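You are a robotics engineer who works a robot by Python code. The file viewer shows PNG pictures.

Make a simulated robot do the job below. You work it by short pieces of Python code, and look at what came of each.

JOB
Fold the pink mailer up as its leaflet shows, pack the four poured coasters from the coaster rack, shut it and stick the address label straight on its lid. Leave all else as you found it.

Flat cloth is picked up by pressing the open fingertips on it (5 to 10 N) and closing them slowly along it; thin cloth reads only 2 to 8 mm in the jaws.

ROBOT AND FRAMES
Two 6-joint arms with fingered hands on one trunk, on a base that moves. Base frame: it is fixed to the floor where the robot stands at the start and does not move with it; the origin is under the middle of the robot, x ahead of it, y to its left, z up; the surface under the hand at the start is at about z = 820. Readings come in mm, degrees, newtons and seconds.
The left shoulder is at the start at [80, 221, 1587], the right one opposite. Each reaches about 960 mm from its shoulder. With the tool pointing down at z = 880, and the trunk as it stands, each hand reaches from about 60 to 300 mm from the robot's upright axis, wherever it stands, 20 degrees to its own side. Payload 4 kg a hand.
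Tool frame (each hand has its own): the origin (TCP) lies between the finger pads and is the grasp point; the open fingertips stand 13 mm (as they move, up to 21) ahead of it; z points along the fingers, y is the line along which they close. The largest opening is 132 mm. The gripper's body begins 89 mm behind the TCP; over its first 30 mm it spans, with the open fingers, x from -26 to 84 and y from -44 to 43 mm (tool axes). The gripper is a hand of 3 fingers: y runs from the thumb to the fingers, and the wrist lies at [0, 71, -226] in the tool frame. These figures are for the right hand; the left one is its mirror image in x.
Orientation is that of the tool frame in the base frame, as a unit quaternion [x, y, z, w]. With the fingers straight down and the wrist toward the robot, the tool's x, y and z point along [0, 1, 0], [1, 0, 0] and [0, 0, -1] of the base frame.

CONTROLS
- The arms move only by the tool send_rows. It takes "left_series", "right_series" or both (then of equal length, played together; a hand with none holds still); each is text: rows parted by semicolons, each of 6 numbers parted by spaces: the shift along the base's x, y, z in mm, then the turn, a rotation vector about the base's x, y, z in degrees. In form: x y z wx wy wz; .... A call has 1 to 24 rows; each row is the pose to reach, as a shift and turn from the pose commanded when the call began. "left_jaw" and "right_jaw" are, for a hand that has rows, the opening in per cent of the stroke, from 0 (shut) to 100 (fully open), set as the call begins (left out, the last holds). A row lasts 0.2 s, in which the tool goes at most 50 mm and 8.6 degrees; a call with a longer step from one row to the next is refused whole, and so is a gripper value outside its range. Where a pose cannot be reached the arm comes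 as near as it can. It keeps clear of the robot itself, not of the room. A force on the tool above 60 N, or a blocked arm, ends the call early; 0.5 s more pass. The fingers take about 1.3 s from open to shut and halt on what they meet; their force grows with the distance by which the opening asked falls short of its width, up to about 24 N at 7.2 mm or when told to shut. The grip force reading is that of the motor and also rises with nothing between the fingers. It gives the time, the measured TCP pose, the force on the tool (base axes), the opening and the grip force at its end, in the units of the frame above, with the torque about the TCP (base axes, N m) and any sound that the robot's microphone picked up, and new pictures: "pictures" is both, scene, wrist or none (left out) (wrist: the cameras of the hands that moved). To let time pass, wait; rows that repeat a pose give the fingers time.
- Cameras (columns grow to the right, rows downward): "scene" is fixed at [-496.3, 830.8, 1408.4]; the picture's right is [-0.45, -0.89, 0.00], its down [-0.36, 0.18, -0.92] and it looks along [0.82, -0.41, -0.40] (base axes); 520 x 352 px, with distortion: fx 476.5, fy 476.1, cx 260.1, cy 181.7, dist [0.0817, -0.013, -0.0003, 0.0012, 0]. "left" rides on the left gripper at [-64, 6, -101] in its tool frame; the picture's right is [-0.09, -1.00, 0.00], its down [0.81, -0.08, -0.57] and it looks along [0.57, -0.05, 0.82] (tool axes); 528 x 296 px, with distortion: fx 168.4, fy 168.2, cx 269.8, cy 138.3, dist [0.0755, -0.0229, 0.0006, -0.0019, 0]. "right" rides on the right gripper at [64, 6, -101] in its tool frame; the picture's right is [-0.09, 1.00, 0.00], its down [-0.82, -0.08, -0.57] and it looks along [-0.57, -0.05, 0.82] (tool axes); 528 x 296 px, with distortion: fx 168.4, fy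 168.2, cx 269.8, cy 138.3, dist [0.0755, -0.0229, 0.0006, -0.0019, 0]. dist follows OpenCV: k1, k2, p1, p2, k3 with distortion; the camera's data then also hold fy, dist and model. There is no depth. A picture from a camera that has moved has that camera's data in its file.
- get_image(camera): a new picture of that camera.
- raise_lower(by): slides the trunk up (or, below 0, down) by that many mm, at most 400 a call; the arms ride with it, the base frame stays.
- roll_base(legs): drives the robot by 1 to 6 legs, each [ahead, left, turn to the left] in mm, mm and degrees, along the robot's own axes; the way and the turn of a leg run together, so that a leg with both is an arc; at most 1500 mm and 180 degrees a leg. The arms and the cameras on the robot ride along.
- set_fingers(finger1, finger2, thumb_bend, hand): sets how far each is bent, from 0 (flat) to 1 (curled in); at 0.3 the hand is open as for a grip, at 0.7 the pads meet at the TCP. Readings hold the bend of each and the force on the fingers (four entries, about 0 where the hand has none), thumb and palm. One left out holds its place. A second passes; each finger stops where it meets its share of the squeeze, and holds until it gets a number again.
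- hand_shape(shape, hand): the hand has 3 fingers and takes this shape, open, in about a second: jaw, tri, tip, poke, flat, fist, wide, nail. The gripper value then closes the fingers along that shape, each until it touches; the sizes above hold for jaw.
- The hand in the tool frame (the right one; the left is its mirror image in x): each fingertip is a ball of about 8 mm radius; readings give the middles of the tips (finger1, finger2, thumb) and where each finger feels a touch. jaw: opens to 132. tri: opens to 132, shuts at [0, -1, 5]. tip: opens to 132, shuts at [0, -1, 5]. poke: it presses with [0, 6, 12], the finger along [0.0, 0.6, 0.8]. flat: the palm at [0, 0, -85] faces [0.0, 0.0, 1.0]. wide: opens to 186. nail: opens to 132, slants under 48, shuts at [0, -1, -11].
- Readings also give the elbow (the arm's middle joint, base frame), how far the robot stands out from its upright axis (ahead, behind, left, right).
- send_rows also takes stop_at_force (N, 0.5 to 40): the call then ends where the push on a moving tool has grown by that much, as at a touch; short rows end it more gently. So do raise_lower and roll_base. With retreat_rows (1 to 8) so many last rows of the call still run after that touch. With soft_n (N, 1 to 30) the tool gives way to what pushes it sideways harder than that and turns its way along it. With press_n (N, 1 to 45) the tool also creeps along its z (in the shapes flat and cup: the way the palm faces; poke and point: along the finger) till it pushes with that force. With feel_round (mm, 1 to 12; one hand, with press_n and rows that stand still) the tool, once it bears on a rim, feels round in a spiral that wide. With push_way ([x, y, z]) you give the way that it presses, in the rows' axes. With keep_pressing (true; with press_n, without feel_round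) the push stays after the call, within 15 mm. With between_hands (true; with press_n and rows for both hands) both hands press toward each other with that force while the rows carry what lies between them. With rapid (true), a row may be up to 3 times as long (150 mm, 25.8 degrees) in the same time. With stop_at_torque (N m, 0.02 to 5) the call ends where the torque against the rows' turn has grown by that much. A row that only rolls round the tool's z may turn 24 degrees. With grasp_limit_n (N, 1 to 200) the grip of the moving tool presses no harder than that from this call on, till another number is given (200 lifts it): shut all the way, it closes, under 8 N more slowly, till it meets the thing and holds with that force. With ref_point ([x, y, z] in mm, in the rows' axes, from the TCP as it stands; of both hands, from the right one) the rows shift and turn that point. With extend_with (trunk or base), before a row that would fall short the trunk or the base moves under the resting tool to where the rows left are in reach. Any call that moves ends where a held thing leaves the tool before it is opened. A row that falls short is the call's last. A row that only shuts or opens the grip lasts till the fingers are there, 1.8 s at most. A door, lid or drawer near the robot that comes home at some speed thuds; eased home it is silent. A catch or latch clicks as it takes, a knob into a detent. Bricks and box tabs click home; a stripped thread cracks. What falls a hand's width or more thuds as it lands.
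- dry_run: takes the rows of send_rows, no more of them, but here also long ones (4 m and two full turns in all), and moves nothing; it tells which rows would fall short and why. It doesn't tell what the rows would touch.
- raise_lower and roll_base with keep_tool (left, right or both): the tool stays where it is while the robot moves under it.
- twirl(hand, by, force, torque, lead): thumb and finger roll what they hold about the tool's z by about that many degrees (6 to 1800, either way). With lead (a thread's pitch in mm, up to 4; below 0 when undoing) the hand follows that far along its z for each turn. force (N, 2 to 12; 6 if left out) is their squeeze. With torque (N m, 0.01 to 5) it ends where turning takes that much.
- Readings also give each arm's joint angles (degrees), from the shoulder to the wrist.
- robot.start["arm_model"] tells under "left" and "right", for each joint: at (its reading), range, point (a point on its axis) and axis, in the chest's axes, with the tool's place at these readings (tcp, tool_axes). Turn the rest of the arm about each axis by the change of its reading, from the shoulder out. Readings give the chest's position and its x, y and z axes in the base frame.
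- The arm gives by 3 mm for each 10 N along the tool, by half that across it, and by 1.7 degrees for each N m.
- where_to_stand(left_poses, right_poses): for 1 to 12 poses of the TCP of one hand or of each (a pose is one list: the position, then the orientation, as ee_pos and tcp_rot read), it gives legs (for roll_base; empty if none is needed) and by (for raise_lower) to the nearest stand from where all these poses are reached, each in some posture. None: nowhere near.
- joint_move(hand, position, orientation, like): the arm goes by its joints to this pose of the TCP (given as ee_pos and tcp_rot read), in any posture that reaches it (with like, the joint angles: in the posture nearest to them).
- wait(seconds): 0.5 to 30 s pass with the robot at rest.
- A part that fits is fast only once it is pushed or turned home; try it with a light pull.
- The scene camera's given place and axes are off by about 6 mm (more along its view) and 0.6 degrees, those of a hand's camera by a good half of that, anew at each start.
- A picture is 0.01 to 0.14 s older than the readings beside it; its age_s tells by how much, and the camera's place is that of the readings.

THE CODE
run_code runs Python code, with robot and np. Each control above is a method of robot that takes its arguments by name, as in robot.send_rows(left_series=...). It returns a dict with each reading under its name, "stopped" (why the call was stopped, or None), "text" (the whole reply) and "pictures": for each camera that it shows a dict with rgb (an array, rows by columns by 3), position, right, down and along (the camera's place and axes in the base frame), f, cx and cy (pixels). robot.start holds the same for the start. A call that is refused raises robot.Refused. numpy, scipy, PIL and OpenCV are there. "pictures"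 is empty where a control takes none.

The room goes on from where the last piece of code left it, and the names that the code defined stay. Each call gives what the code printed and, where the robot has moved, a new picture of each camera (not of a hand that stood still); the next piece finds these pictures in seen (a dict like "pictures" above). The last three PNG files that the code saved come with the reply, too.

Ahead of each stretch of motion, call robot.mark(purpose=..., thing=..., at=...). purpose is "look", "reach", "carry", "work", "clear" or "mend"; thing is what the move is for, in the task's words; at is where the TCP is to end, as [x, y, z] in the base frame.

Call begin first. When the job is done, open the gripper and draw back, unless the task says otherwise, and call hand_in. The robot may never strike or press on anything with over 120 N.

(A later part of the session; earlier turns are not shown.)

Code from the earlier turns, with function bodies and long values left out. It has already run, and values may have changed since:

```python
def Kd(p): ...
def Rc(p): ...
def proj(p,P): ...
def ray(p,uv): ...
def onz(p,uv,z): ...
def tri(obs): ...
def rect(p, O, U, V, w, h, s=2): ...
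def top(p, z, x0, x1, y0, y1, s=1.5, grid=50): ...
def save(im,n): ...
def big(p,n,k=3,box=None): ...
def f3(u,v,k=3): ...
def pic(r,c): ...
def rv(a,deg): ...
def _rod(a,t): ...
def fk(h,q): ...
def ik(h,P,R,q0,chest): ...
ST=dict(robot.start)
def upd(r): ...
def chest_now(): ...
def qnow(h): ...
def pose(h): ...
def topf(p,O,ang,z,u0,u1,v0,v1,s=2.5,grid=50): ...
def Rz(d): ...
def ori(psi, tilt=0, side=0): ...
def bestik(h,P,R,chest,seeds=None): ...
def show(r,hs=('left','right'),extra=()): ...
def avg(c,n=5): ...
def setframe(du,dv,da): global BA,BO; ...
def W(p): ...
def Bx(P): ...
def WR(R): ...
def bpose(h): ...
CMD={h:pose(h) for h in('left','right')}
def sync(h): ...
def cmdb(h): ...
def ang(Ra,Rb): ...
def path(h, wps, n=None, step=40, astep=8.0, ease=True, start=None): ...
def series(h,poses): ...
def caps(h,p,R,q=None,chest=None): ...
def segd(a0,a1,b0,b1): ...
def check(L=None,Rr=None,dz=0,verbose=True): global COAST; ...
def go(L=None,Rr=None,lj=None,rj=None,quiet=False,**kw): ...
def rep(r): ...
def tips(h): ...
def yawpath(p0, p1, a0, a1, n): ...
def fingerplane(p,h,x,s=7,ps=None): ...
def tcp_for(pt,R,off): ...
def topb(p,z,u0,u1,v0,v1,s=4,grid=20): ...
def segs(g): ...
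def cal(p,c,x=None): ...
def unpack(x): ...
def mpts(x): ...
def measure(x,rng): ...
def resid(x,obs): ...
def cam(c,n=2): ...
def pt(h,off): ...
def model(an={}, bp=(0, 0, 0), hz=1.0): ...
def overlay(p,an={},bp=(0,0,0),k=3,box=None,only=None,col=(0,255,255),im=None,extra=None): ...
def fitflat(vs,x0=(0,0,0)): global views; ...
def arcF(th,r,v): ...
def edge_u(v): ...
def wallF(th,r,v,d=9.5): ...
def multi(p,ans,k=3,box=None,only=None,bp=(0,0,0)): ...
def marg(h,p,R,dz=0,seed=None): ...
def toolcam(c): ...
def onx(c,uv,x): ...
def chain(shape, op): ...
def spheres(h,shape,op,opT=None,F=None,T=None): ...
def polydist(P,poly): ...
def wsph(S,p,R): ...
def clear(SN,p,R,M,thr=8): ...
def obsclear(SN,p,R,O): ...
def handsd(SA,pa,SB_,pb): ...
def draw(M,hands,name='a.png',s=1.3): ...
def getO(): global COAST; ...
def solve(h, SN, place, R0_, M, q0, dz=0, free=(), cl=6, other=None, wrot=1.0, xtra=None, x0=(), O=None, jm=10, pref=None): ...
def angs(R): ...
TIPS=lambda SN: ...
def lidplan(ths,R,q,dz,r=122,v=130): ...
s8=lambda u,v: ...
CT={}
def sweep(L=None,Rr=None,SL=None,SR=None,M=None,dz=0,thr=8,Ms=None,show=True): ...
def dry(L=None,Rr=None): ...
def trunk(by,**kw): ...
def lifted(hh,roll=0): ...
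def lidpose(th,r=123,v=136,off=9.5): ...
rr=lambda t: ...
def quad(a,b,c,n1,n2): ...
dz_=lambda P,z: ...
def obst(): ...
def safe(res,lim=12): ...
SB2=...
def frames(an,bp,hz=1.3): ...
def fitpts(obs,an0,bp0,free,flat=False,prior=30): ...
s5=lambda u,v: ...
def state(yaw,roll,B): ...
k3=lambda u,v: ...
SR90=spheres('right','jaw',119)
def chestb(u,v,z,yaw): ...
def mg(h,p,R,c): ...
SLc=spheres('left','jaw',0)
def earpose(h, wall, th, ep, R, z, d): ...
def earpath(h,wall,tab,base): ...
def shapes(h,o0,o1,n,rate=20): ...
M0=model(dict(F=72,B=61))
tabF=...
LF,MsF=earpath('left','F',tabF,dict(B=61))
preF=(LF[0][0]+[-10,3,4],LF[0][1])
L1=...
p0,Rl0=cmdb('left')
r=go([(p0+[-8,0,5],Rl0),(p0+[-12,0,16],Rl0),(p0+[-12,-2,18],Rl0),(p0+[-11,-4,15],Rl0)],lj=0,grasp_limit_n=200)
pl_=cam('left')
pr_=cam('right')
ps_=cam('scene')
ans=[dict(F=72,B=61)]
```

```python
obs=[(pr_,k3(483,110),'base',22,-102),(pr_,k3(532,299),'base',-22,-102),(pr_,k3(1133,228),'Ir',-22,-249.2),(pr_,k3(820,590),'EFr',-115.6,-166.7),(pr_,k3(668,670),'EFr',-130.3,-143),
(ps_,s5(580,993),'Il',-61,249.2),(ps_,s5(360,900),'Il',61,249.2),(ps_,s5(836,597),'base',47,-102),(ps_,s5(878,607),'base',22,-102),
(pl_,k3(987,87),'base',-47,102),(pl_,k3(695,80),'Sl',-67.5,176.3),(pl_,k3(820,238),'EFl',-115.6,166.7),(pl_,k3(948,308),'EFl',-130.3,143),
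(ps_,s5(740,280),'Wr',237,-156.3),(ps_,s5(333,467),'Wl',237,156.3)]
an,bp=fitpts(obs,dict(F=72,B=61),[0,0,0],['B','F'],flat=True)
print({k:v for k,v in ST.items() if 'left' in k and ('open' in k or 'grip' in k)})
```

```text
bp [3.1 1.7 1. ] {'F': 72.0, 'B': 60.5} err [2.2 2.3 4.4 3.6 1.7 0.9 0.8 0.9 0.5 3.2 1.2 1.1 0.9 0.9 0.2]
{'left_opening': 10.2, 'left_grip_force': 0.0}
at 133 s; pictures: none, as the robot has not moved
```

```python
setframe(3.0,1.2,1.0)
sync('left'); sync('right'); CMD['right']=(CMD['right'][0]-[0,0,2.4],CMD['right'][1])
pr0,Rr0=cmdb('right')
robot.mark(purpose='work',thing='pink mailer front left ear',at=W(LF[-1][0]).tolist())
LF2=[(LF[0][0]+[-3,0,6],LF[0][1])]+[(p+[0,0,2],R) for p,R in LF[1:]]
L2=path('left',LF2,step=14); print(len(L2))
r=go(L2,[(pr0-[0,0,3],Rr0),(pr0-[0,0,6],Rr0)],lj=0)
pl_=cam('left'); pr_=cam('right'); ps_=cam('scene')
ans=[dict(F=66,B=61,EFl=135)]; save(multi(ps_,ans,k=5,box=SB2),'a.png'); save(multi(pl_,ans),'b.png'); save(multi(pr_,ans),'c.png')
```

```text
12
t 136.1 stopped: None chest z 1377.6
  left box [-42.1  81.   35.4] err [-0.1 -2.  -0.1] 0.5 F [1.1 1.3 0.2] open 0.0 ff [0.0, 0.1, 0.1, 0.0, 0.0, 0.0]
  right box [ -53.2 -165.7   15.8] err [-0.   0.1  8.1] 0.4 F [-3.1 -1.2 20.6] open 118.6 ff [0.0, 7.1, 0.1, 0.0, 12.8, 0.0]
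     right_touch: [-, [-9.7, 72.8, 12.3], [-4.9, -78.5, 10.1]]
     left joints allow a turn about the tool's z of: [10.0, -80.0]
     right joints allow a turn about the tool's z of: [70.0, -60.0]
     stops so far: 1, the hardest at 64 N
at 137 s; pictures: scene, left, a.png, b.png, c.png
```

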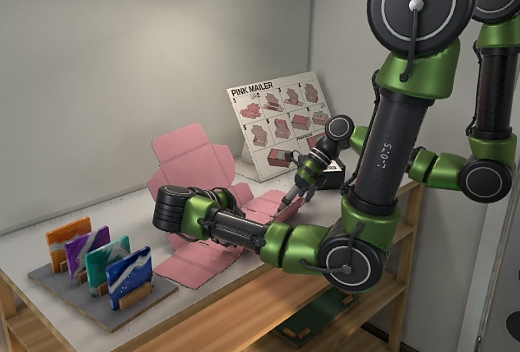

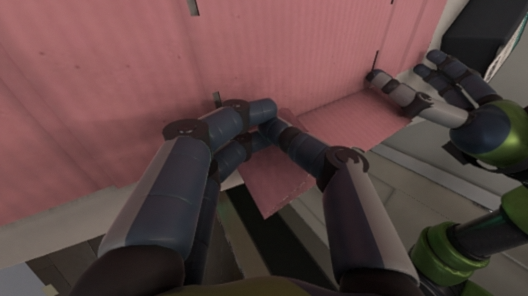

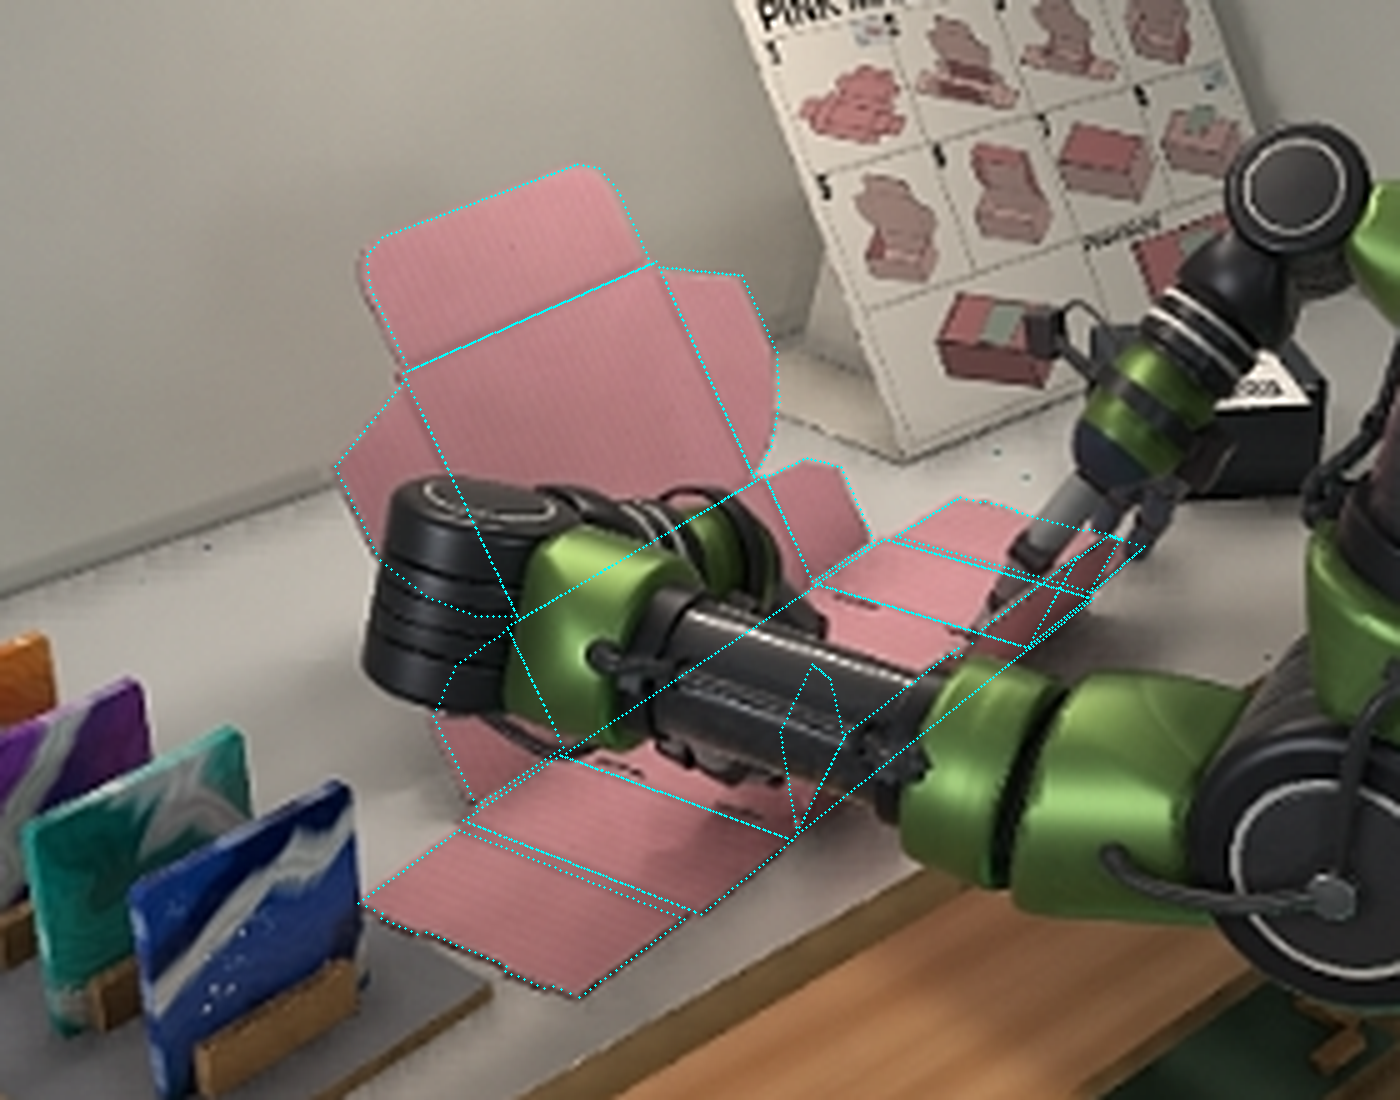

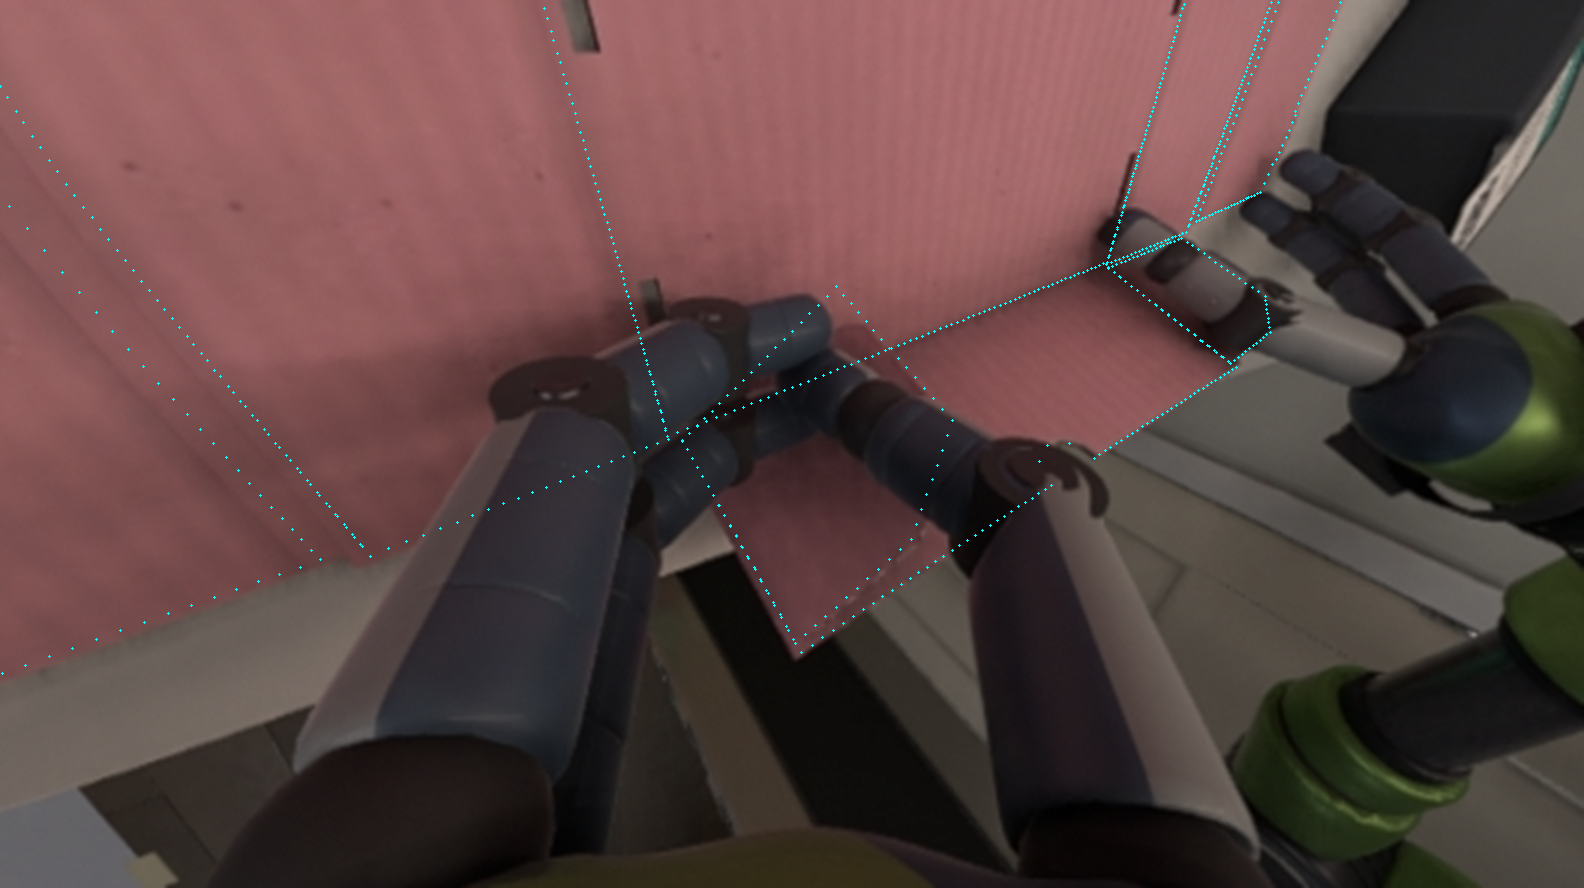

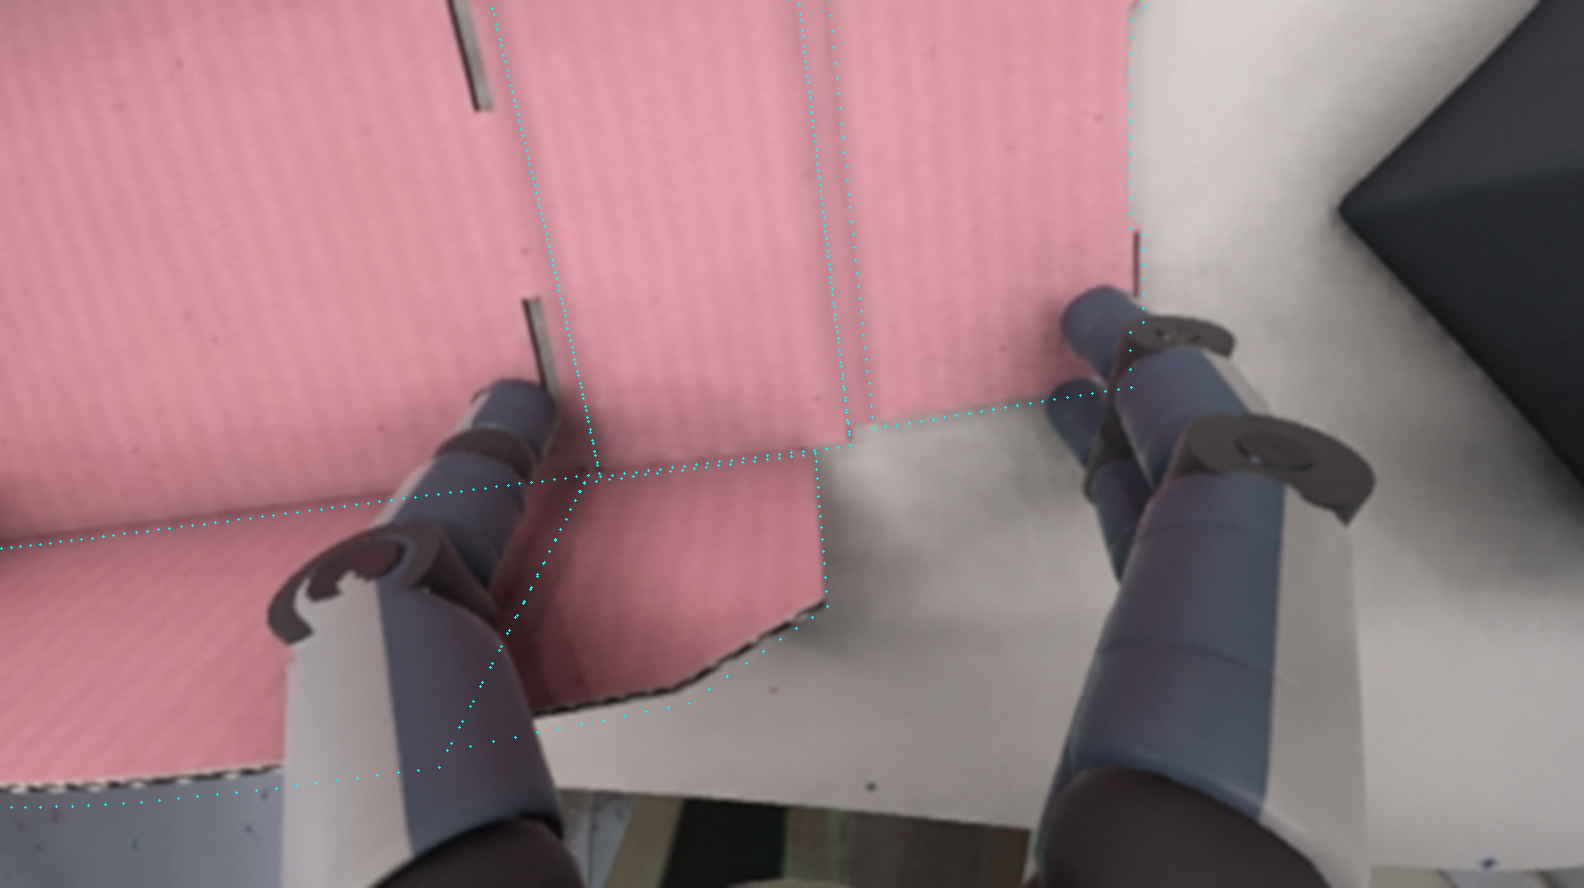

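```python
tab=[(66,160,80,-34,-6,33,47),(61,178,80,-34,-6,33,48)]
LF3,_=earpath('left','F',tab,dict(B=61))
L3=path('left',LF3,step=7); print(len(L3))
res=sweep(L3,None,SLc,SR90,M={},thr=4)
r=go(L3+[L3[-1]])
pl_=cam('left'); pr_=cam('right')
ans=[dict(F=66,B=61,EFl=160),dict(F=60,B=61,EFl=175)]; save(multi(pl_,ans,only=['F','EFl','base']),'b.png'); save(multi(pr_,ans,only=['F','EFr','base']),'c.png')
```

```text
66 160 tip [-47.  67.  36.] r 23 k 7.0 {'f23-EFl': 3.6, 'f2tip-EFl': -0.1}
61 178 tip [-60.  58.  39.] r 30 k 12.5 {'f2tip-F': 0.9, 'f23-F': 2.3, 'f22-F': 4.4, 'f2tip-EFl': -0.2, 'f23-EFl': 1.4, 'f22-EFl': 4.0}
4
4 rows {'l J6': (10.9, 0)}
  end q {'left': [9, 0, 97, 75, -103, 88], 'right': [-3, -13, 114, 38, -78, 84]}
t 138.1 stopped: None chest z 1377.6
  left box [-58.8  66.6  37.2] err [ 0.3 -0.5 -0.4] 0.4 F [2.4 1.  0.9] open 0.0 ff [0.0, 0.1, 0.0, 0.1, 0.0, 0.1]
  right box [ -53.2 -165.7   15.8] err [-0.   0.1  8.1] 0.4 F [-2.5  0.2 20.5] open 118.6 ff [0.0, 6.9, 0.0, 0.0, 13.0, 0.0]
     right_touch: [-, [-11.3, 73.1, 12.3], [-4.9, -78.7, 10.2]]
     left joints allow a turn about the tool's z of: [20.0, -80.0]
     stops so far: 1, the hardest at 64 N
at 138 s; pictures: scene, left, b.png, c.png
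```

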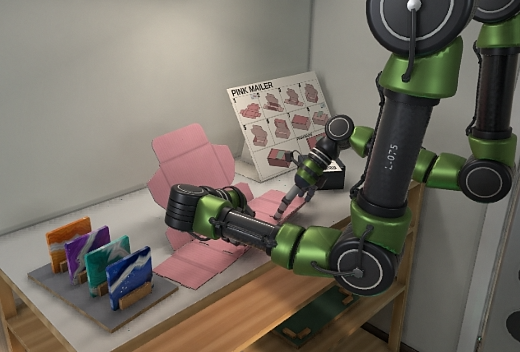

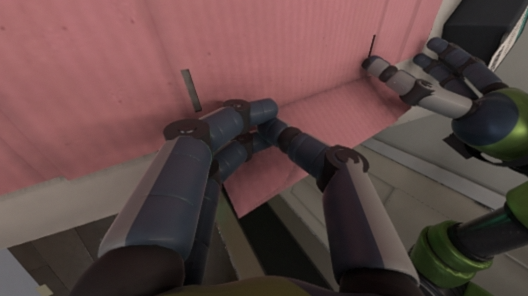

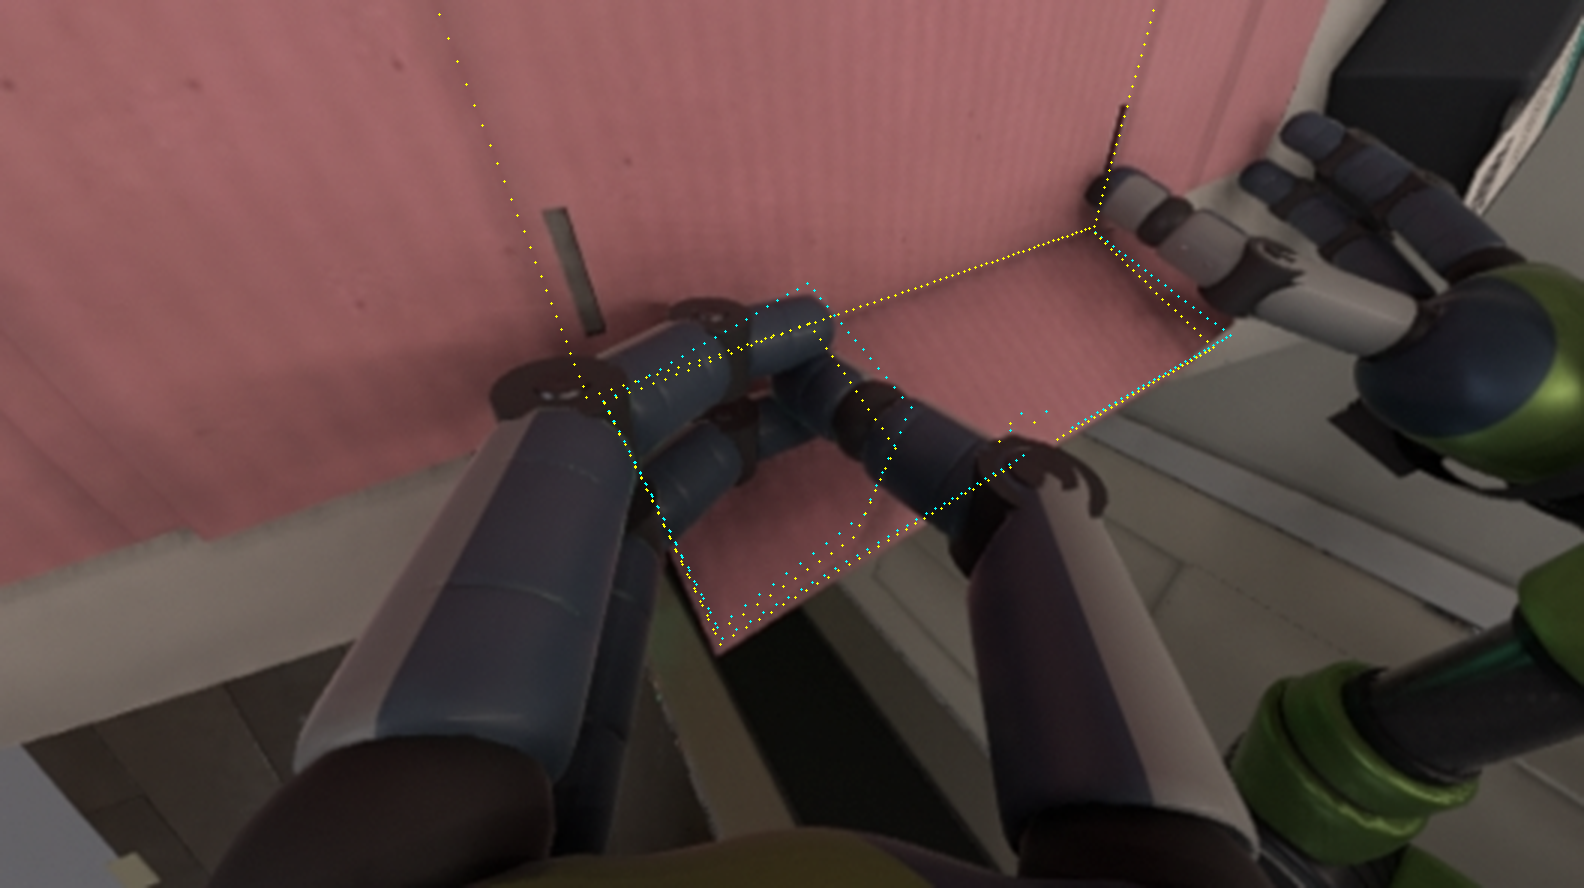

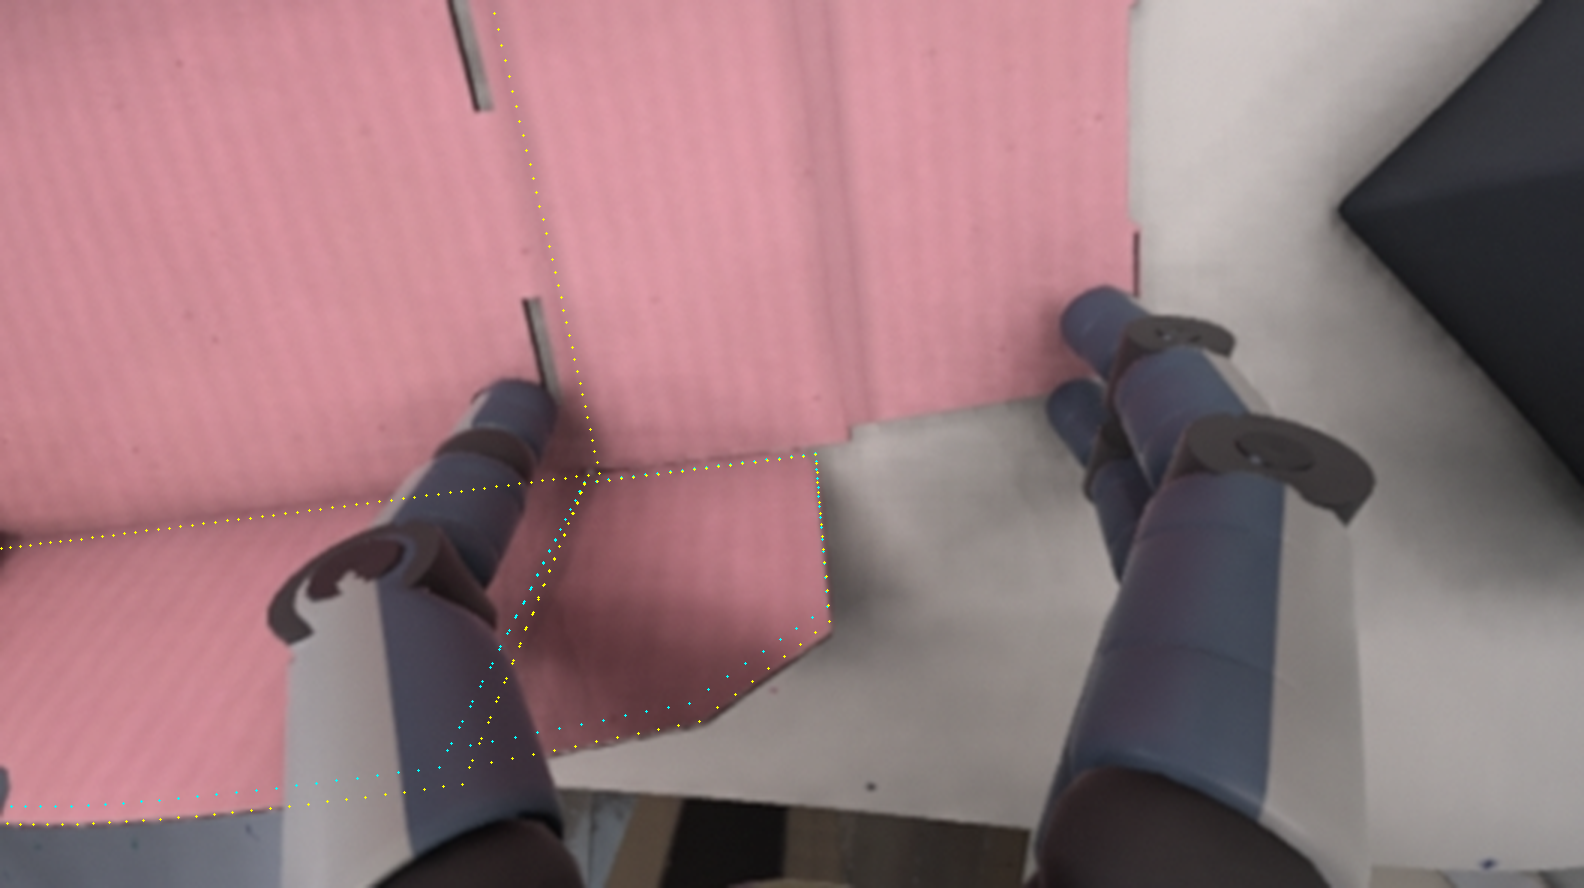

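```python
tabB=[(60.5,0,90,-30,14,31,44),(84,8,90,-29,4,26,41),(82,30,90,-30,0,26,41),(74,60,95,-32,0,31,44),(66,90,105,-35,0,36,46),(61,115,115,-38,0,39,46),(58,146,125,-40,0,39,47),(55,162,130,-40,0,39,48),(50,178,132,-40,0,39,48)]
LB,MsB=earpath('left','B',tabB,dict(F=72,EFl=88))
pre=(LB[0][0]+[8,6,2],LB[0][1]); Rq=ori(90,-28,3)
L1=path('left',[((-28,92,42),ori(84,-32,-3)),((0,150,44),Rq),((48,196,40),Rq),((98,197,36),ori(90,-28,11)),((113,180,31),pre[1]),pre],step=30); print(len(L1))
res=sweep(L1,None,SLc,SR90,M=model(dict(F=72,B=60.5)),thr=6)
res2=sweep(LB,None,SLc,SR90,M={},thr=4)
if safe(res,10):
    robot.mark(purpose='reach',thing='pink mailer back left ear',at=W(pre[0]).tolist())
    r=go(L1)
    pl_=cam('left'); pr_=cam('right'); ps_=cam('scene')
    ans=[dict(F=72,B=60.5,EFl=e) for e in(75,90)]; save(multi(ps_,ans,k=5,box=SB2),'a.png'); save(multi(pl_,ans),'b.png')
```

```text
60.5 0 tip [102. 149.  27.] r 40 k 9.0 {'f23-EBl': 2.5, 'f2tip-EBl': 2.0, 'th2-EBl': -0.2, 'th1-Wl': -5.1, 'th2-Wl': 4.3}
84 8 tip [ 82. 148.  25.] r 25 k 8.5 {'f23-EBl': 0.7, 'f2tip-EBl': -0.2, 'th2-EBl': 4.7, 'th1-Wl': 4.0}
82 30 tip [ 64. 149.  25.] r 23 k 7.5 {'th1-EBl': 2.4, 'th2-EBl': -0.1}
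74 60 tip [ 44. 142.  30.] r 21 k 7.0 {'th2-EBl': -0.4}
66 90 tip [ 32. 115.  36.] r 18 k 0.5 {'thtip-EBl': 1.2, 'th3-EBl': 1.2, 'th2-EBl': -0.2}
61 115 tip [36. 94. 39.] r 18 k -1.0 {'thtip-EBl': -0.3, 'th3-EBl': 1.3, 'th2-EBl': 3.9}
58 146 tip [50. 71. 39.] r 23 k -1.0 {'f1tip-EBl': 1.7, 'thtip-EBl': -0.4, 'th3-EBl': 2.7}
55 162 tip [62. 63. 40.] r 29 k 1.5 {'f1tip-EBl': -0.2, 'thtip-EBl': 2.1}
50 178 tip [78. 58. 43.] r 40 k 6.5 {'f1tip-B': 0.7, 'f1tip-EBl': -0.4, 'f13-EBl': 4.5}
9
9 rows {'l J6': (4.9, 6), 'l palm-coast': (2.5, 7), 'l th1-Wl': (-0.9, 8)}
  end q {'left': [14, 45, 27, 64, -105, 78], 'right': [-3, -13, 114, 38, -78, 84]}
9 rows {'l J6': (9.0, 0), 'l wrist-coast': (20.4, 0)}
  end q {'left': [3, -2, 96, 73, -50, 104], 'right': [-3, -13, 114, 38, -78, 84]}
UNSAFE {'l palm-coast': (2.5, 7)}
at 138 s; pictures: none, as the robot has not moved
```

```python
O=getO(); print({k:(np.round(v.min(0)),np.round(v.max(0))) for k,v in O.items()})
print([np.round(Bx(np.array(v))) for v in CT.values()] if not isinstance(list(CT.values())[0],(list,tuple)) else CT)
M0=model(dict(F=72,B=60.5,EFl=88)); Mw={k:M0[k] for k in('EBl','Wl','L','B')}
def room(p,R,S=SLc,h='left',Mw=Mw):
    c=clear(S,p,R,Mw,60); a=min([v for k,v in c.items() if k[1]!='table']+[60]); b=min(d.min() for d in obsclear(S,p,R,O).values()); return a,b
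for u in(60,80,100,115):
    best=[]
    for ps in(70,80,90,100):
      for tl in(-18,-22,-26):
        for sd in(-10,0,10):
          for v in range(170,200,6):
            R=ori(ps,tl,sd); a,b=room(np.array([u,v,34.]),R); best.append((round(min(a+10,b)),round(a),round(b),ps,tl,sd,v))
    print(u,sorted(best)[::-1][:4])
```

```text
{'leaflet': (array([  18., -699.,    6.]), array([ 270., -265.,  268.])), 'disp': (array([-120., -451.,   20.]), array([  44., -283.,   75.])), 'coast': (array([ 12., 274.,  12.]), array([215., 390., 104.]))}
[array([214., 370., 103.]), array([151., 375., 102.]), array([143., 283., 102.]), array([ 87., 381., 102.]), array([ 77., 289., 102.]), array([ 21., 386., 101.]), array([ 13., 296., 103.]), array([ 13., 301.,   9.]), array([-26., 268.,   6.])]
60 [(30, 20, 31, 70, -18, 10, 194), (28, 18, 35, 100, -18, -10, 194), (28, 18, 31, 90, -18, -10, 194), (28, 18, 28, 100, -18, 0, 194)]
80 [(21, 11, 23, 70, -22, 0, 194), (20, 10, 27, 70, -18, 0, 194), (20, 10, 23, 70, -22, 10, 194), (20, 10, 20, 80, -18, -10, 194)]
100 [(20, 11, 20, 100, -22, 10, 194), (20, 10, 25, 100, -18, 10, 194), (19, 9, 25, 100, -18, 0, 194), (18, 8, 22, 90, -18, 10, 194)]
115 [(25, 15, 26, 90, -18, -10, 194), (24, 14, 25, 80, -18, -10, 194), (24, 14, 24, 100, -22, 0, 194), (22, 12, 30, 80, -18, -10, 188)]
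at 138 s; pictures: none, as the robot has not moved
```

```python
Rq=ori(90,-20,0)
L1=path('left',[((-28,92,42),ori(84,-30,-3)),((0,150,44),ori(88,-23,0)),((48,192,38),Rq),((96,193,35),ori(90,-19,4)),((114,184,32),ori(90,-21,8)),((114,166,30),ori(90,-27,12))],step=30); print(len(L1))
res=sweep(L1,None,SLc,SR90,M=model(dict(F=72,B=60.5)),thr=8)
if safe(res,15):
    robot.mark(purpose='reach',thing='pink mailer back left ear',at=W(L1[-1][0]).tolist())
    r=go(L1)
    pl_=cam('left'); pr_=cam('right'); ps_=cam('scene')
    ans=[dict(F=72,B=60.5,EFl=e) for e in(75,90)]; save(multi(ps_,ans,k=5,box=SB2),'a.png'); save(multi(pl_,ans),'b.png')
```

```text
9
9 rows {'l J6': (7.3, 3), 'l palm-coast': (20.2, 7), 'l thtip-EBl': (7.8, 6), 'l th3-EBl': (6.3, 6), 'l th2-EBl': (5.9, 6), 'l th1-Wl': (-3.4, 8), 'l th2-Wl': (5.6, 8)}
  end q {'left': [14, 41, 38, 63, -105, 82], 'right': [-3, -13, 114, 38, -78, 84]}
t 140.4 stopped: None chest z 1378.2
  left box [113.5 164.9  30.4] err [-0.5 -1.1  0.4] 0.1 F [ 0.4  0.6 -0.1] open 0.0 ff [0.0, 0.0, 0.0, 0.0, 0.0, 0.0]
  right box [ -53.2 -165.7   15.8] err [0.  0.2 8.1] 0.3 F [-2.6 -1.5 19.9] open 118.7 ff [0.0, 6.3, 0.1, 0.0, 13.9, 0.0]
     right_touch: [-, [-10.9, 73.0, 12.4], [-4.9, -77.6, 9.7]]
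     left joints allow a turn about the tool's z of: [20.0, -80.0]
     stops so far: 1, the hardest at 64 N
at 141 s; pictures: scene, left, a.png, b.png
```

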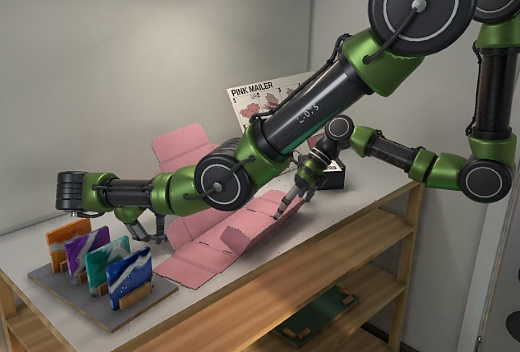

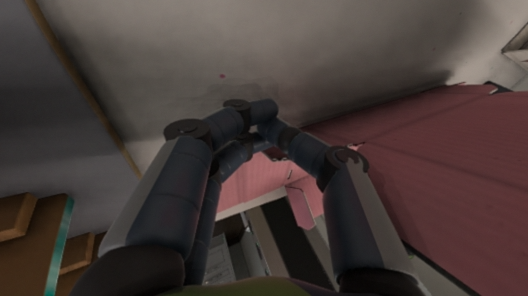

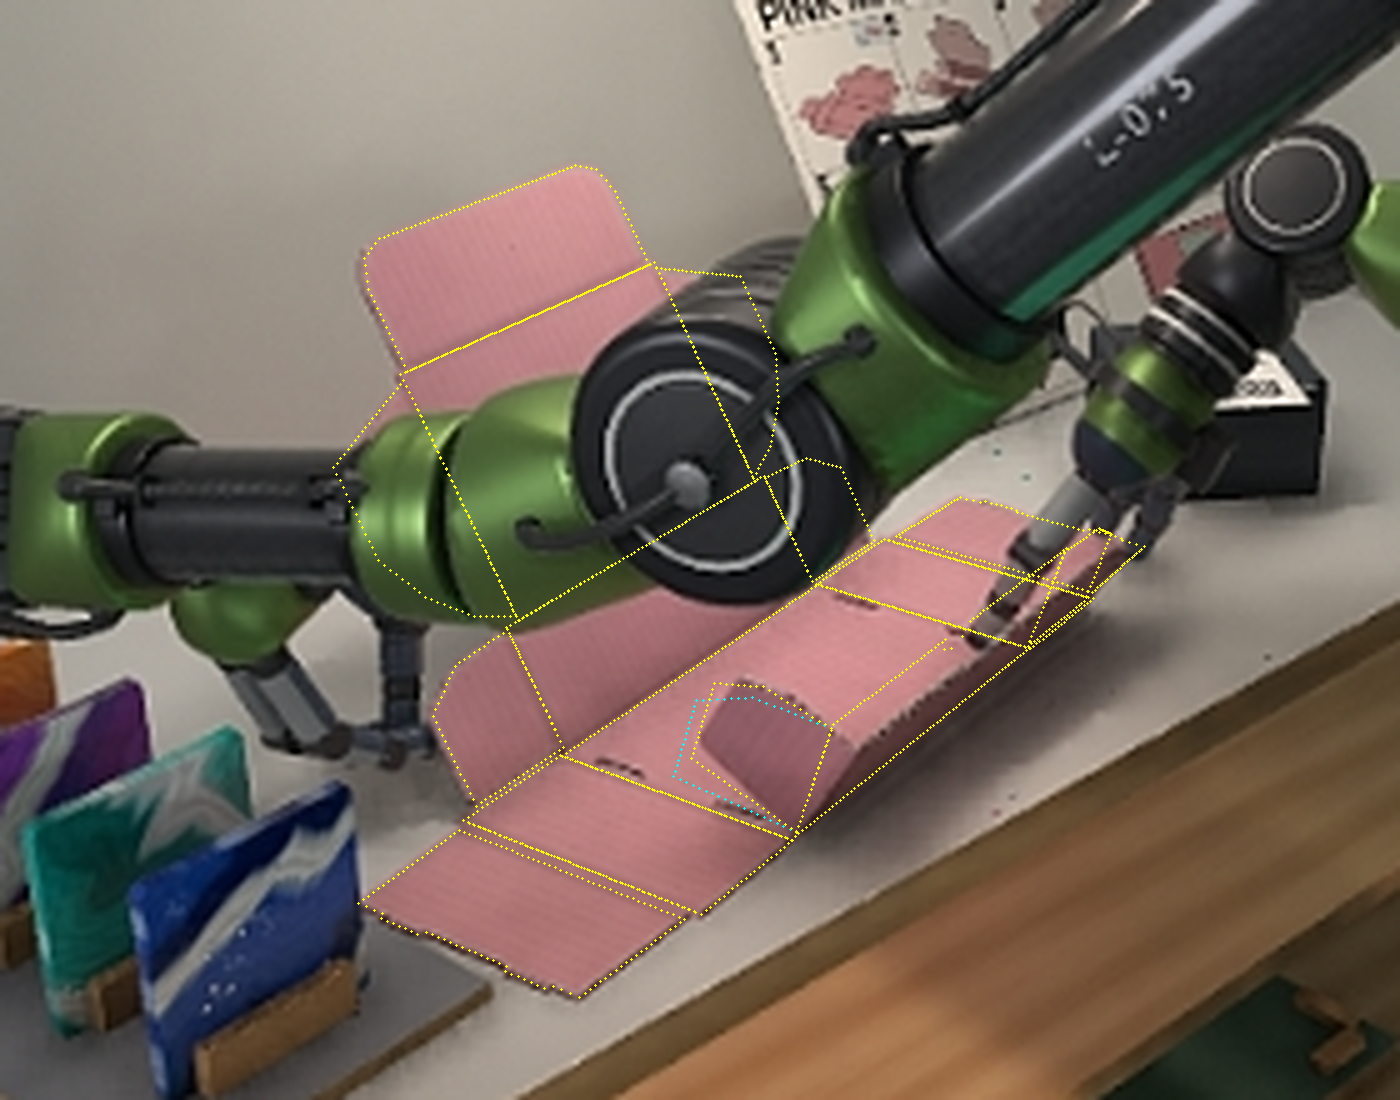

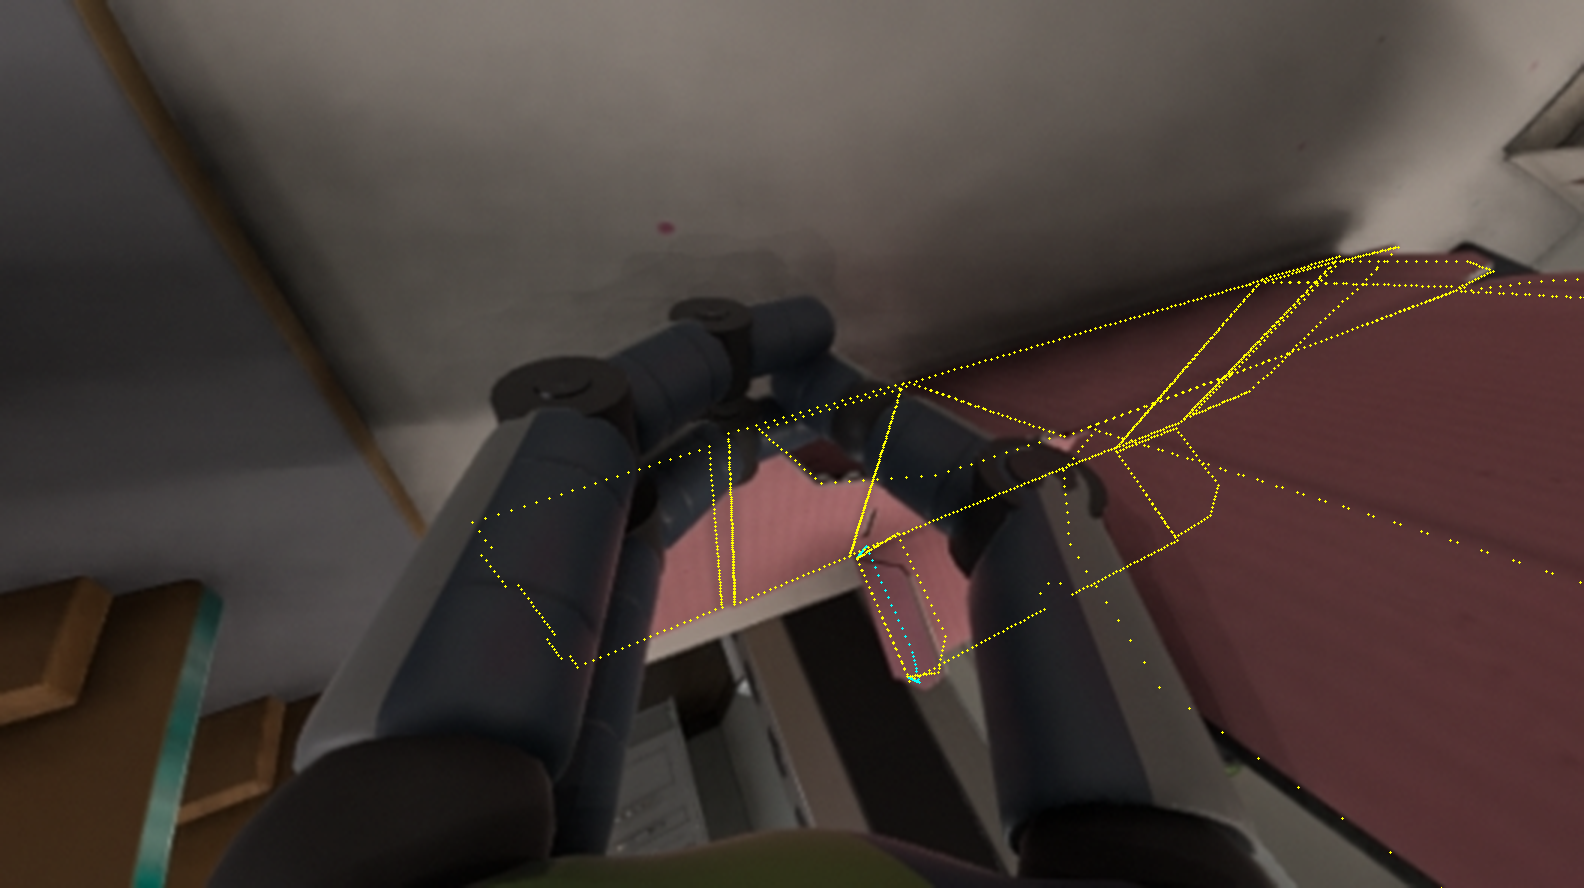

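```python
obs=[(ps_,s5(853,748),'F',-134.8,105),(ps_,s5(700,740),'EFl',-69.6,166.7),(ps_,s5(735,680),'EFl',-115.6,166.7),(ps_,s5(580,993),'Il',-61,249.2),(ps_,s5(360,900),'Il',61,249.2),(ps_,s5(836,597),'base',47,-102),(pl_,k3(907,572),'EFl',-69.6,166.7),(pl_,k3(857,556),'base',-66.6,107)]
an,bp=fitpts(obs,dict(F=62,EFl=88),[0,0,0],['F','EFl'],flat=True)
tabB=[(84,8,90,-29,4,26,41),(82,30,90,-30,0,26,41),(74,60,95,-32,0,31,44),(66,90,105,-35,0,36,46),(63,115,115,-38,0,39,46),(61,146,125,-40,0,39,47),(59,162,130,-40,0,39,48),(56,178,132,-40,0,39,48)]
LB,MsB=earpath('left','B',tabB,dict(F=60,EFl=88))
L2=path('left',[((102,158,28),ori(90,-29,10))]+LB,step=14); print(len(L2))
res=sweep(L2,None,SLc,SR90,M={k:v for k,v in model(dict(F=60,EFl=88)).items() if k in('F','EFl','Sl','base')},thr=6)
if safe(res,15):
    robot.mark(purpose='work',thing='pink mailer back left ear',at=W(L2[-1][0]).tolist())
    r=go(L2+[L2[-1]])
    pl_=cam('left'); pr_=cam('right'); ps_=cam('scene')
    ans=[dict(F=60,B=56,EFl=88,EBl=175)]; save(multi(ps_,ans,k=5,box=SB2),'a.png'); save(multi(pl_,ans),'b.png')
```

```text
bp [ 2.2 -1.   0.3] {'F': 56.9, 'EFl': 85.8} err [1.9 0.8 1.  0.2 0.5 0.5 1.1 1.5]
84 8 tip [ 82. 148.  25.] r 25 k 8.5 {'f23-EBl': 0.7, 'f2tip-EBl': -0.2, 'th2-EBl': 4.7, 'th1-Wl': 4.0}
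82 30 tip [ 64. 149.  25.] r 23 k 7.5 {'th1-EBl': 2.4, 'th2-EBl': -0.1}
74 60 tip [ 44. 142.  30.] r 21 k 7.0 {'th2-EBl': -0.4}
66 90 tip [ 32. 115.  36.] r 18 k 0.5 {'thtip-EBl': 1.2, 'th3-EBl': 1.2, 'th2-EBl': -0.2}
63 115 tip [35. 94. 39.] r 19 k -1.0 {'thtip-EBl': -0.3, 'th3-EBl': 1.2, 'th2-EBl': 3.7}
61 146 tip [49. 71. 39.] r 24 k -1.0 {'f1tip-EBl': 2.1, 'thtip-EBl': -0.4, 'th3-EBl': 2.5}
59 162 tip [60. 63. 39.] r 30 k 1.0 {'f1tip-EBl': -0.1, 'thtip-EBl': 1.6, 'th3-EBl': 4.9}
56 178 tip [73. 58. 42.] r 38 k 6.0 {'f1tip-B': 1.0, 'f1tip-EBl': -0.0}
14
14 rows {'l J6': (9.5, 0), 'l wrist-coast': (21.9, 6), 'l f2tip-Sl': (5.6, 3)}
  end q {'left': [3, -3, 97, 74, -50, 104], 'right': [-3, -13, 114, 38, -78, 84]}
t 144.6 stopped: None chest z 1377.3
  left box [64.  63.8 39.3] err [-3.3 -0.7 -0.7] 0.3 F [-0.7  1.6  1. ] open 0.0 ff [0.0, 0.0, 0.1, 0.0, 0.0, 0.1]
  right box [ -53.6 -165.3   15.9] err [-0.5  0.6  8.2] 0.6 F [-1.5  0.2 19. ] open 119.0 ff [0.0, 6.1, 0.1, 0.0, 13.4, 0.0]
     right_touch: [-, [-15.5, 74.5, 11.7], [-5.2, -78.1, 10.5]]
     left joints allow a turn about the tool's z of: [310.0, -40.0]
     stops so far: 1, the hardest at 64 N
at 145 s; pictures: scene, left, a.png, b.png
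```

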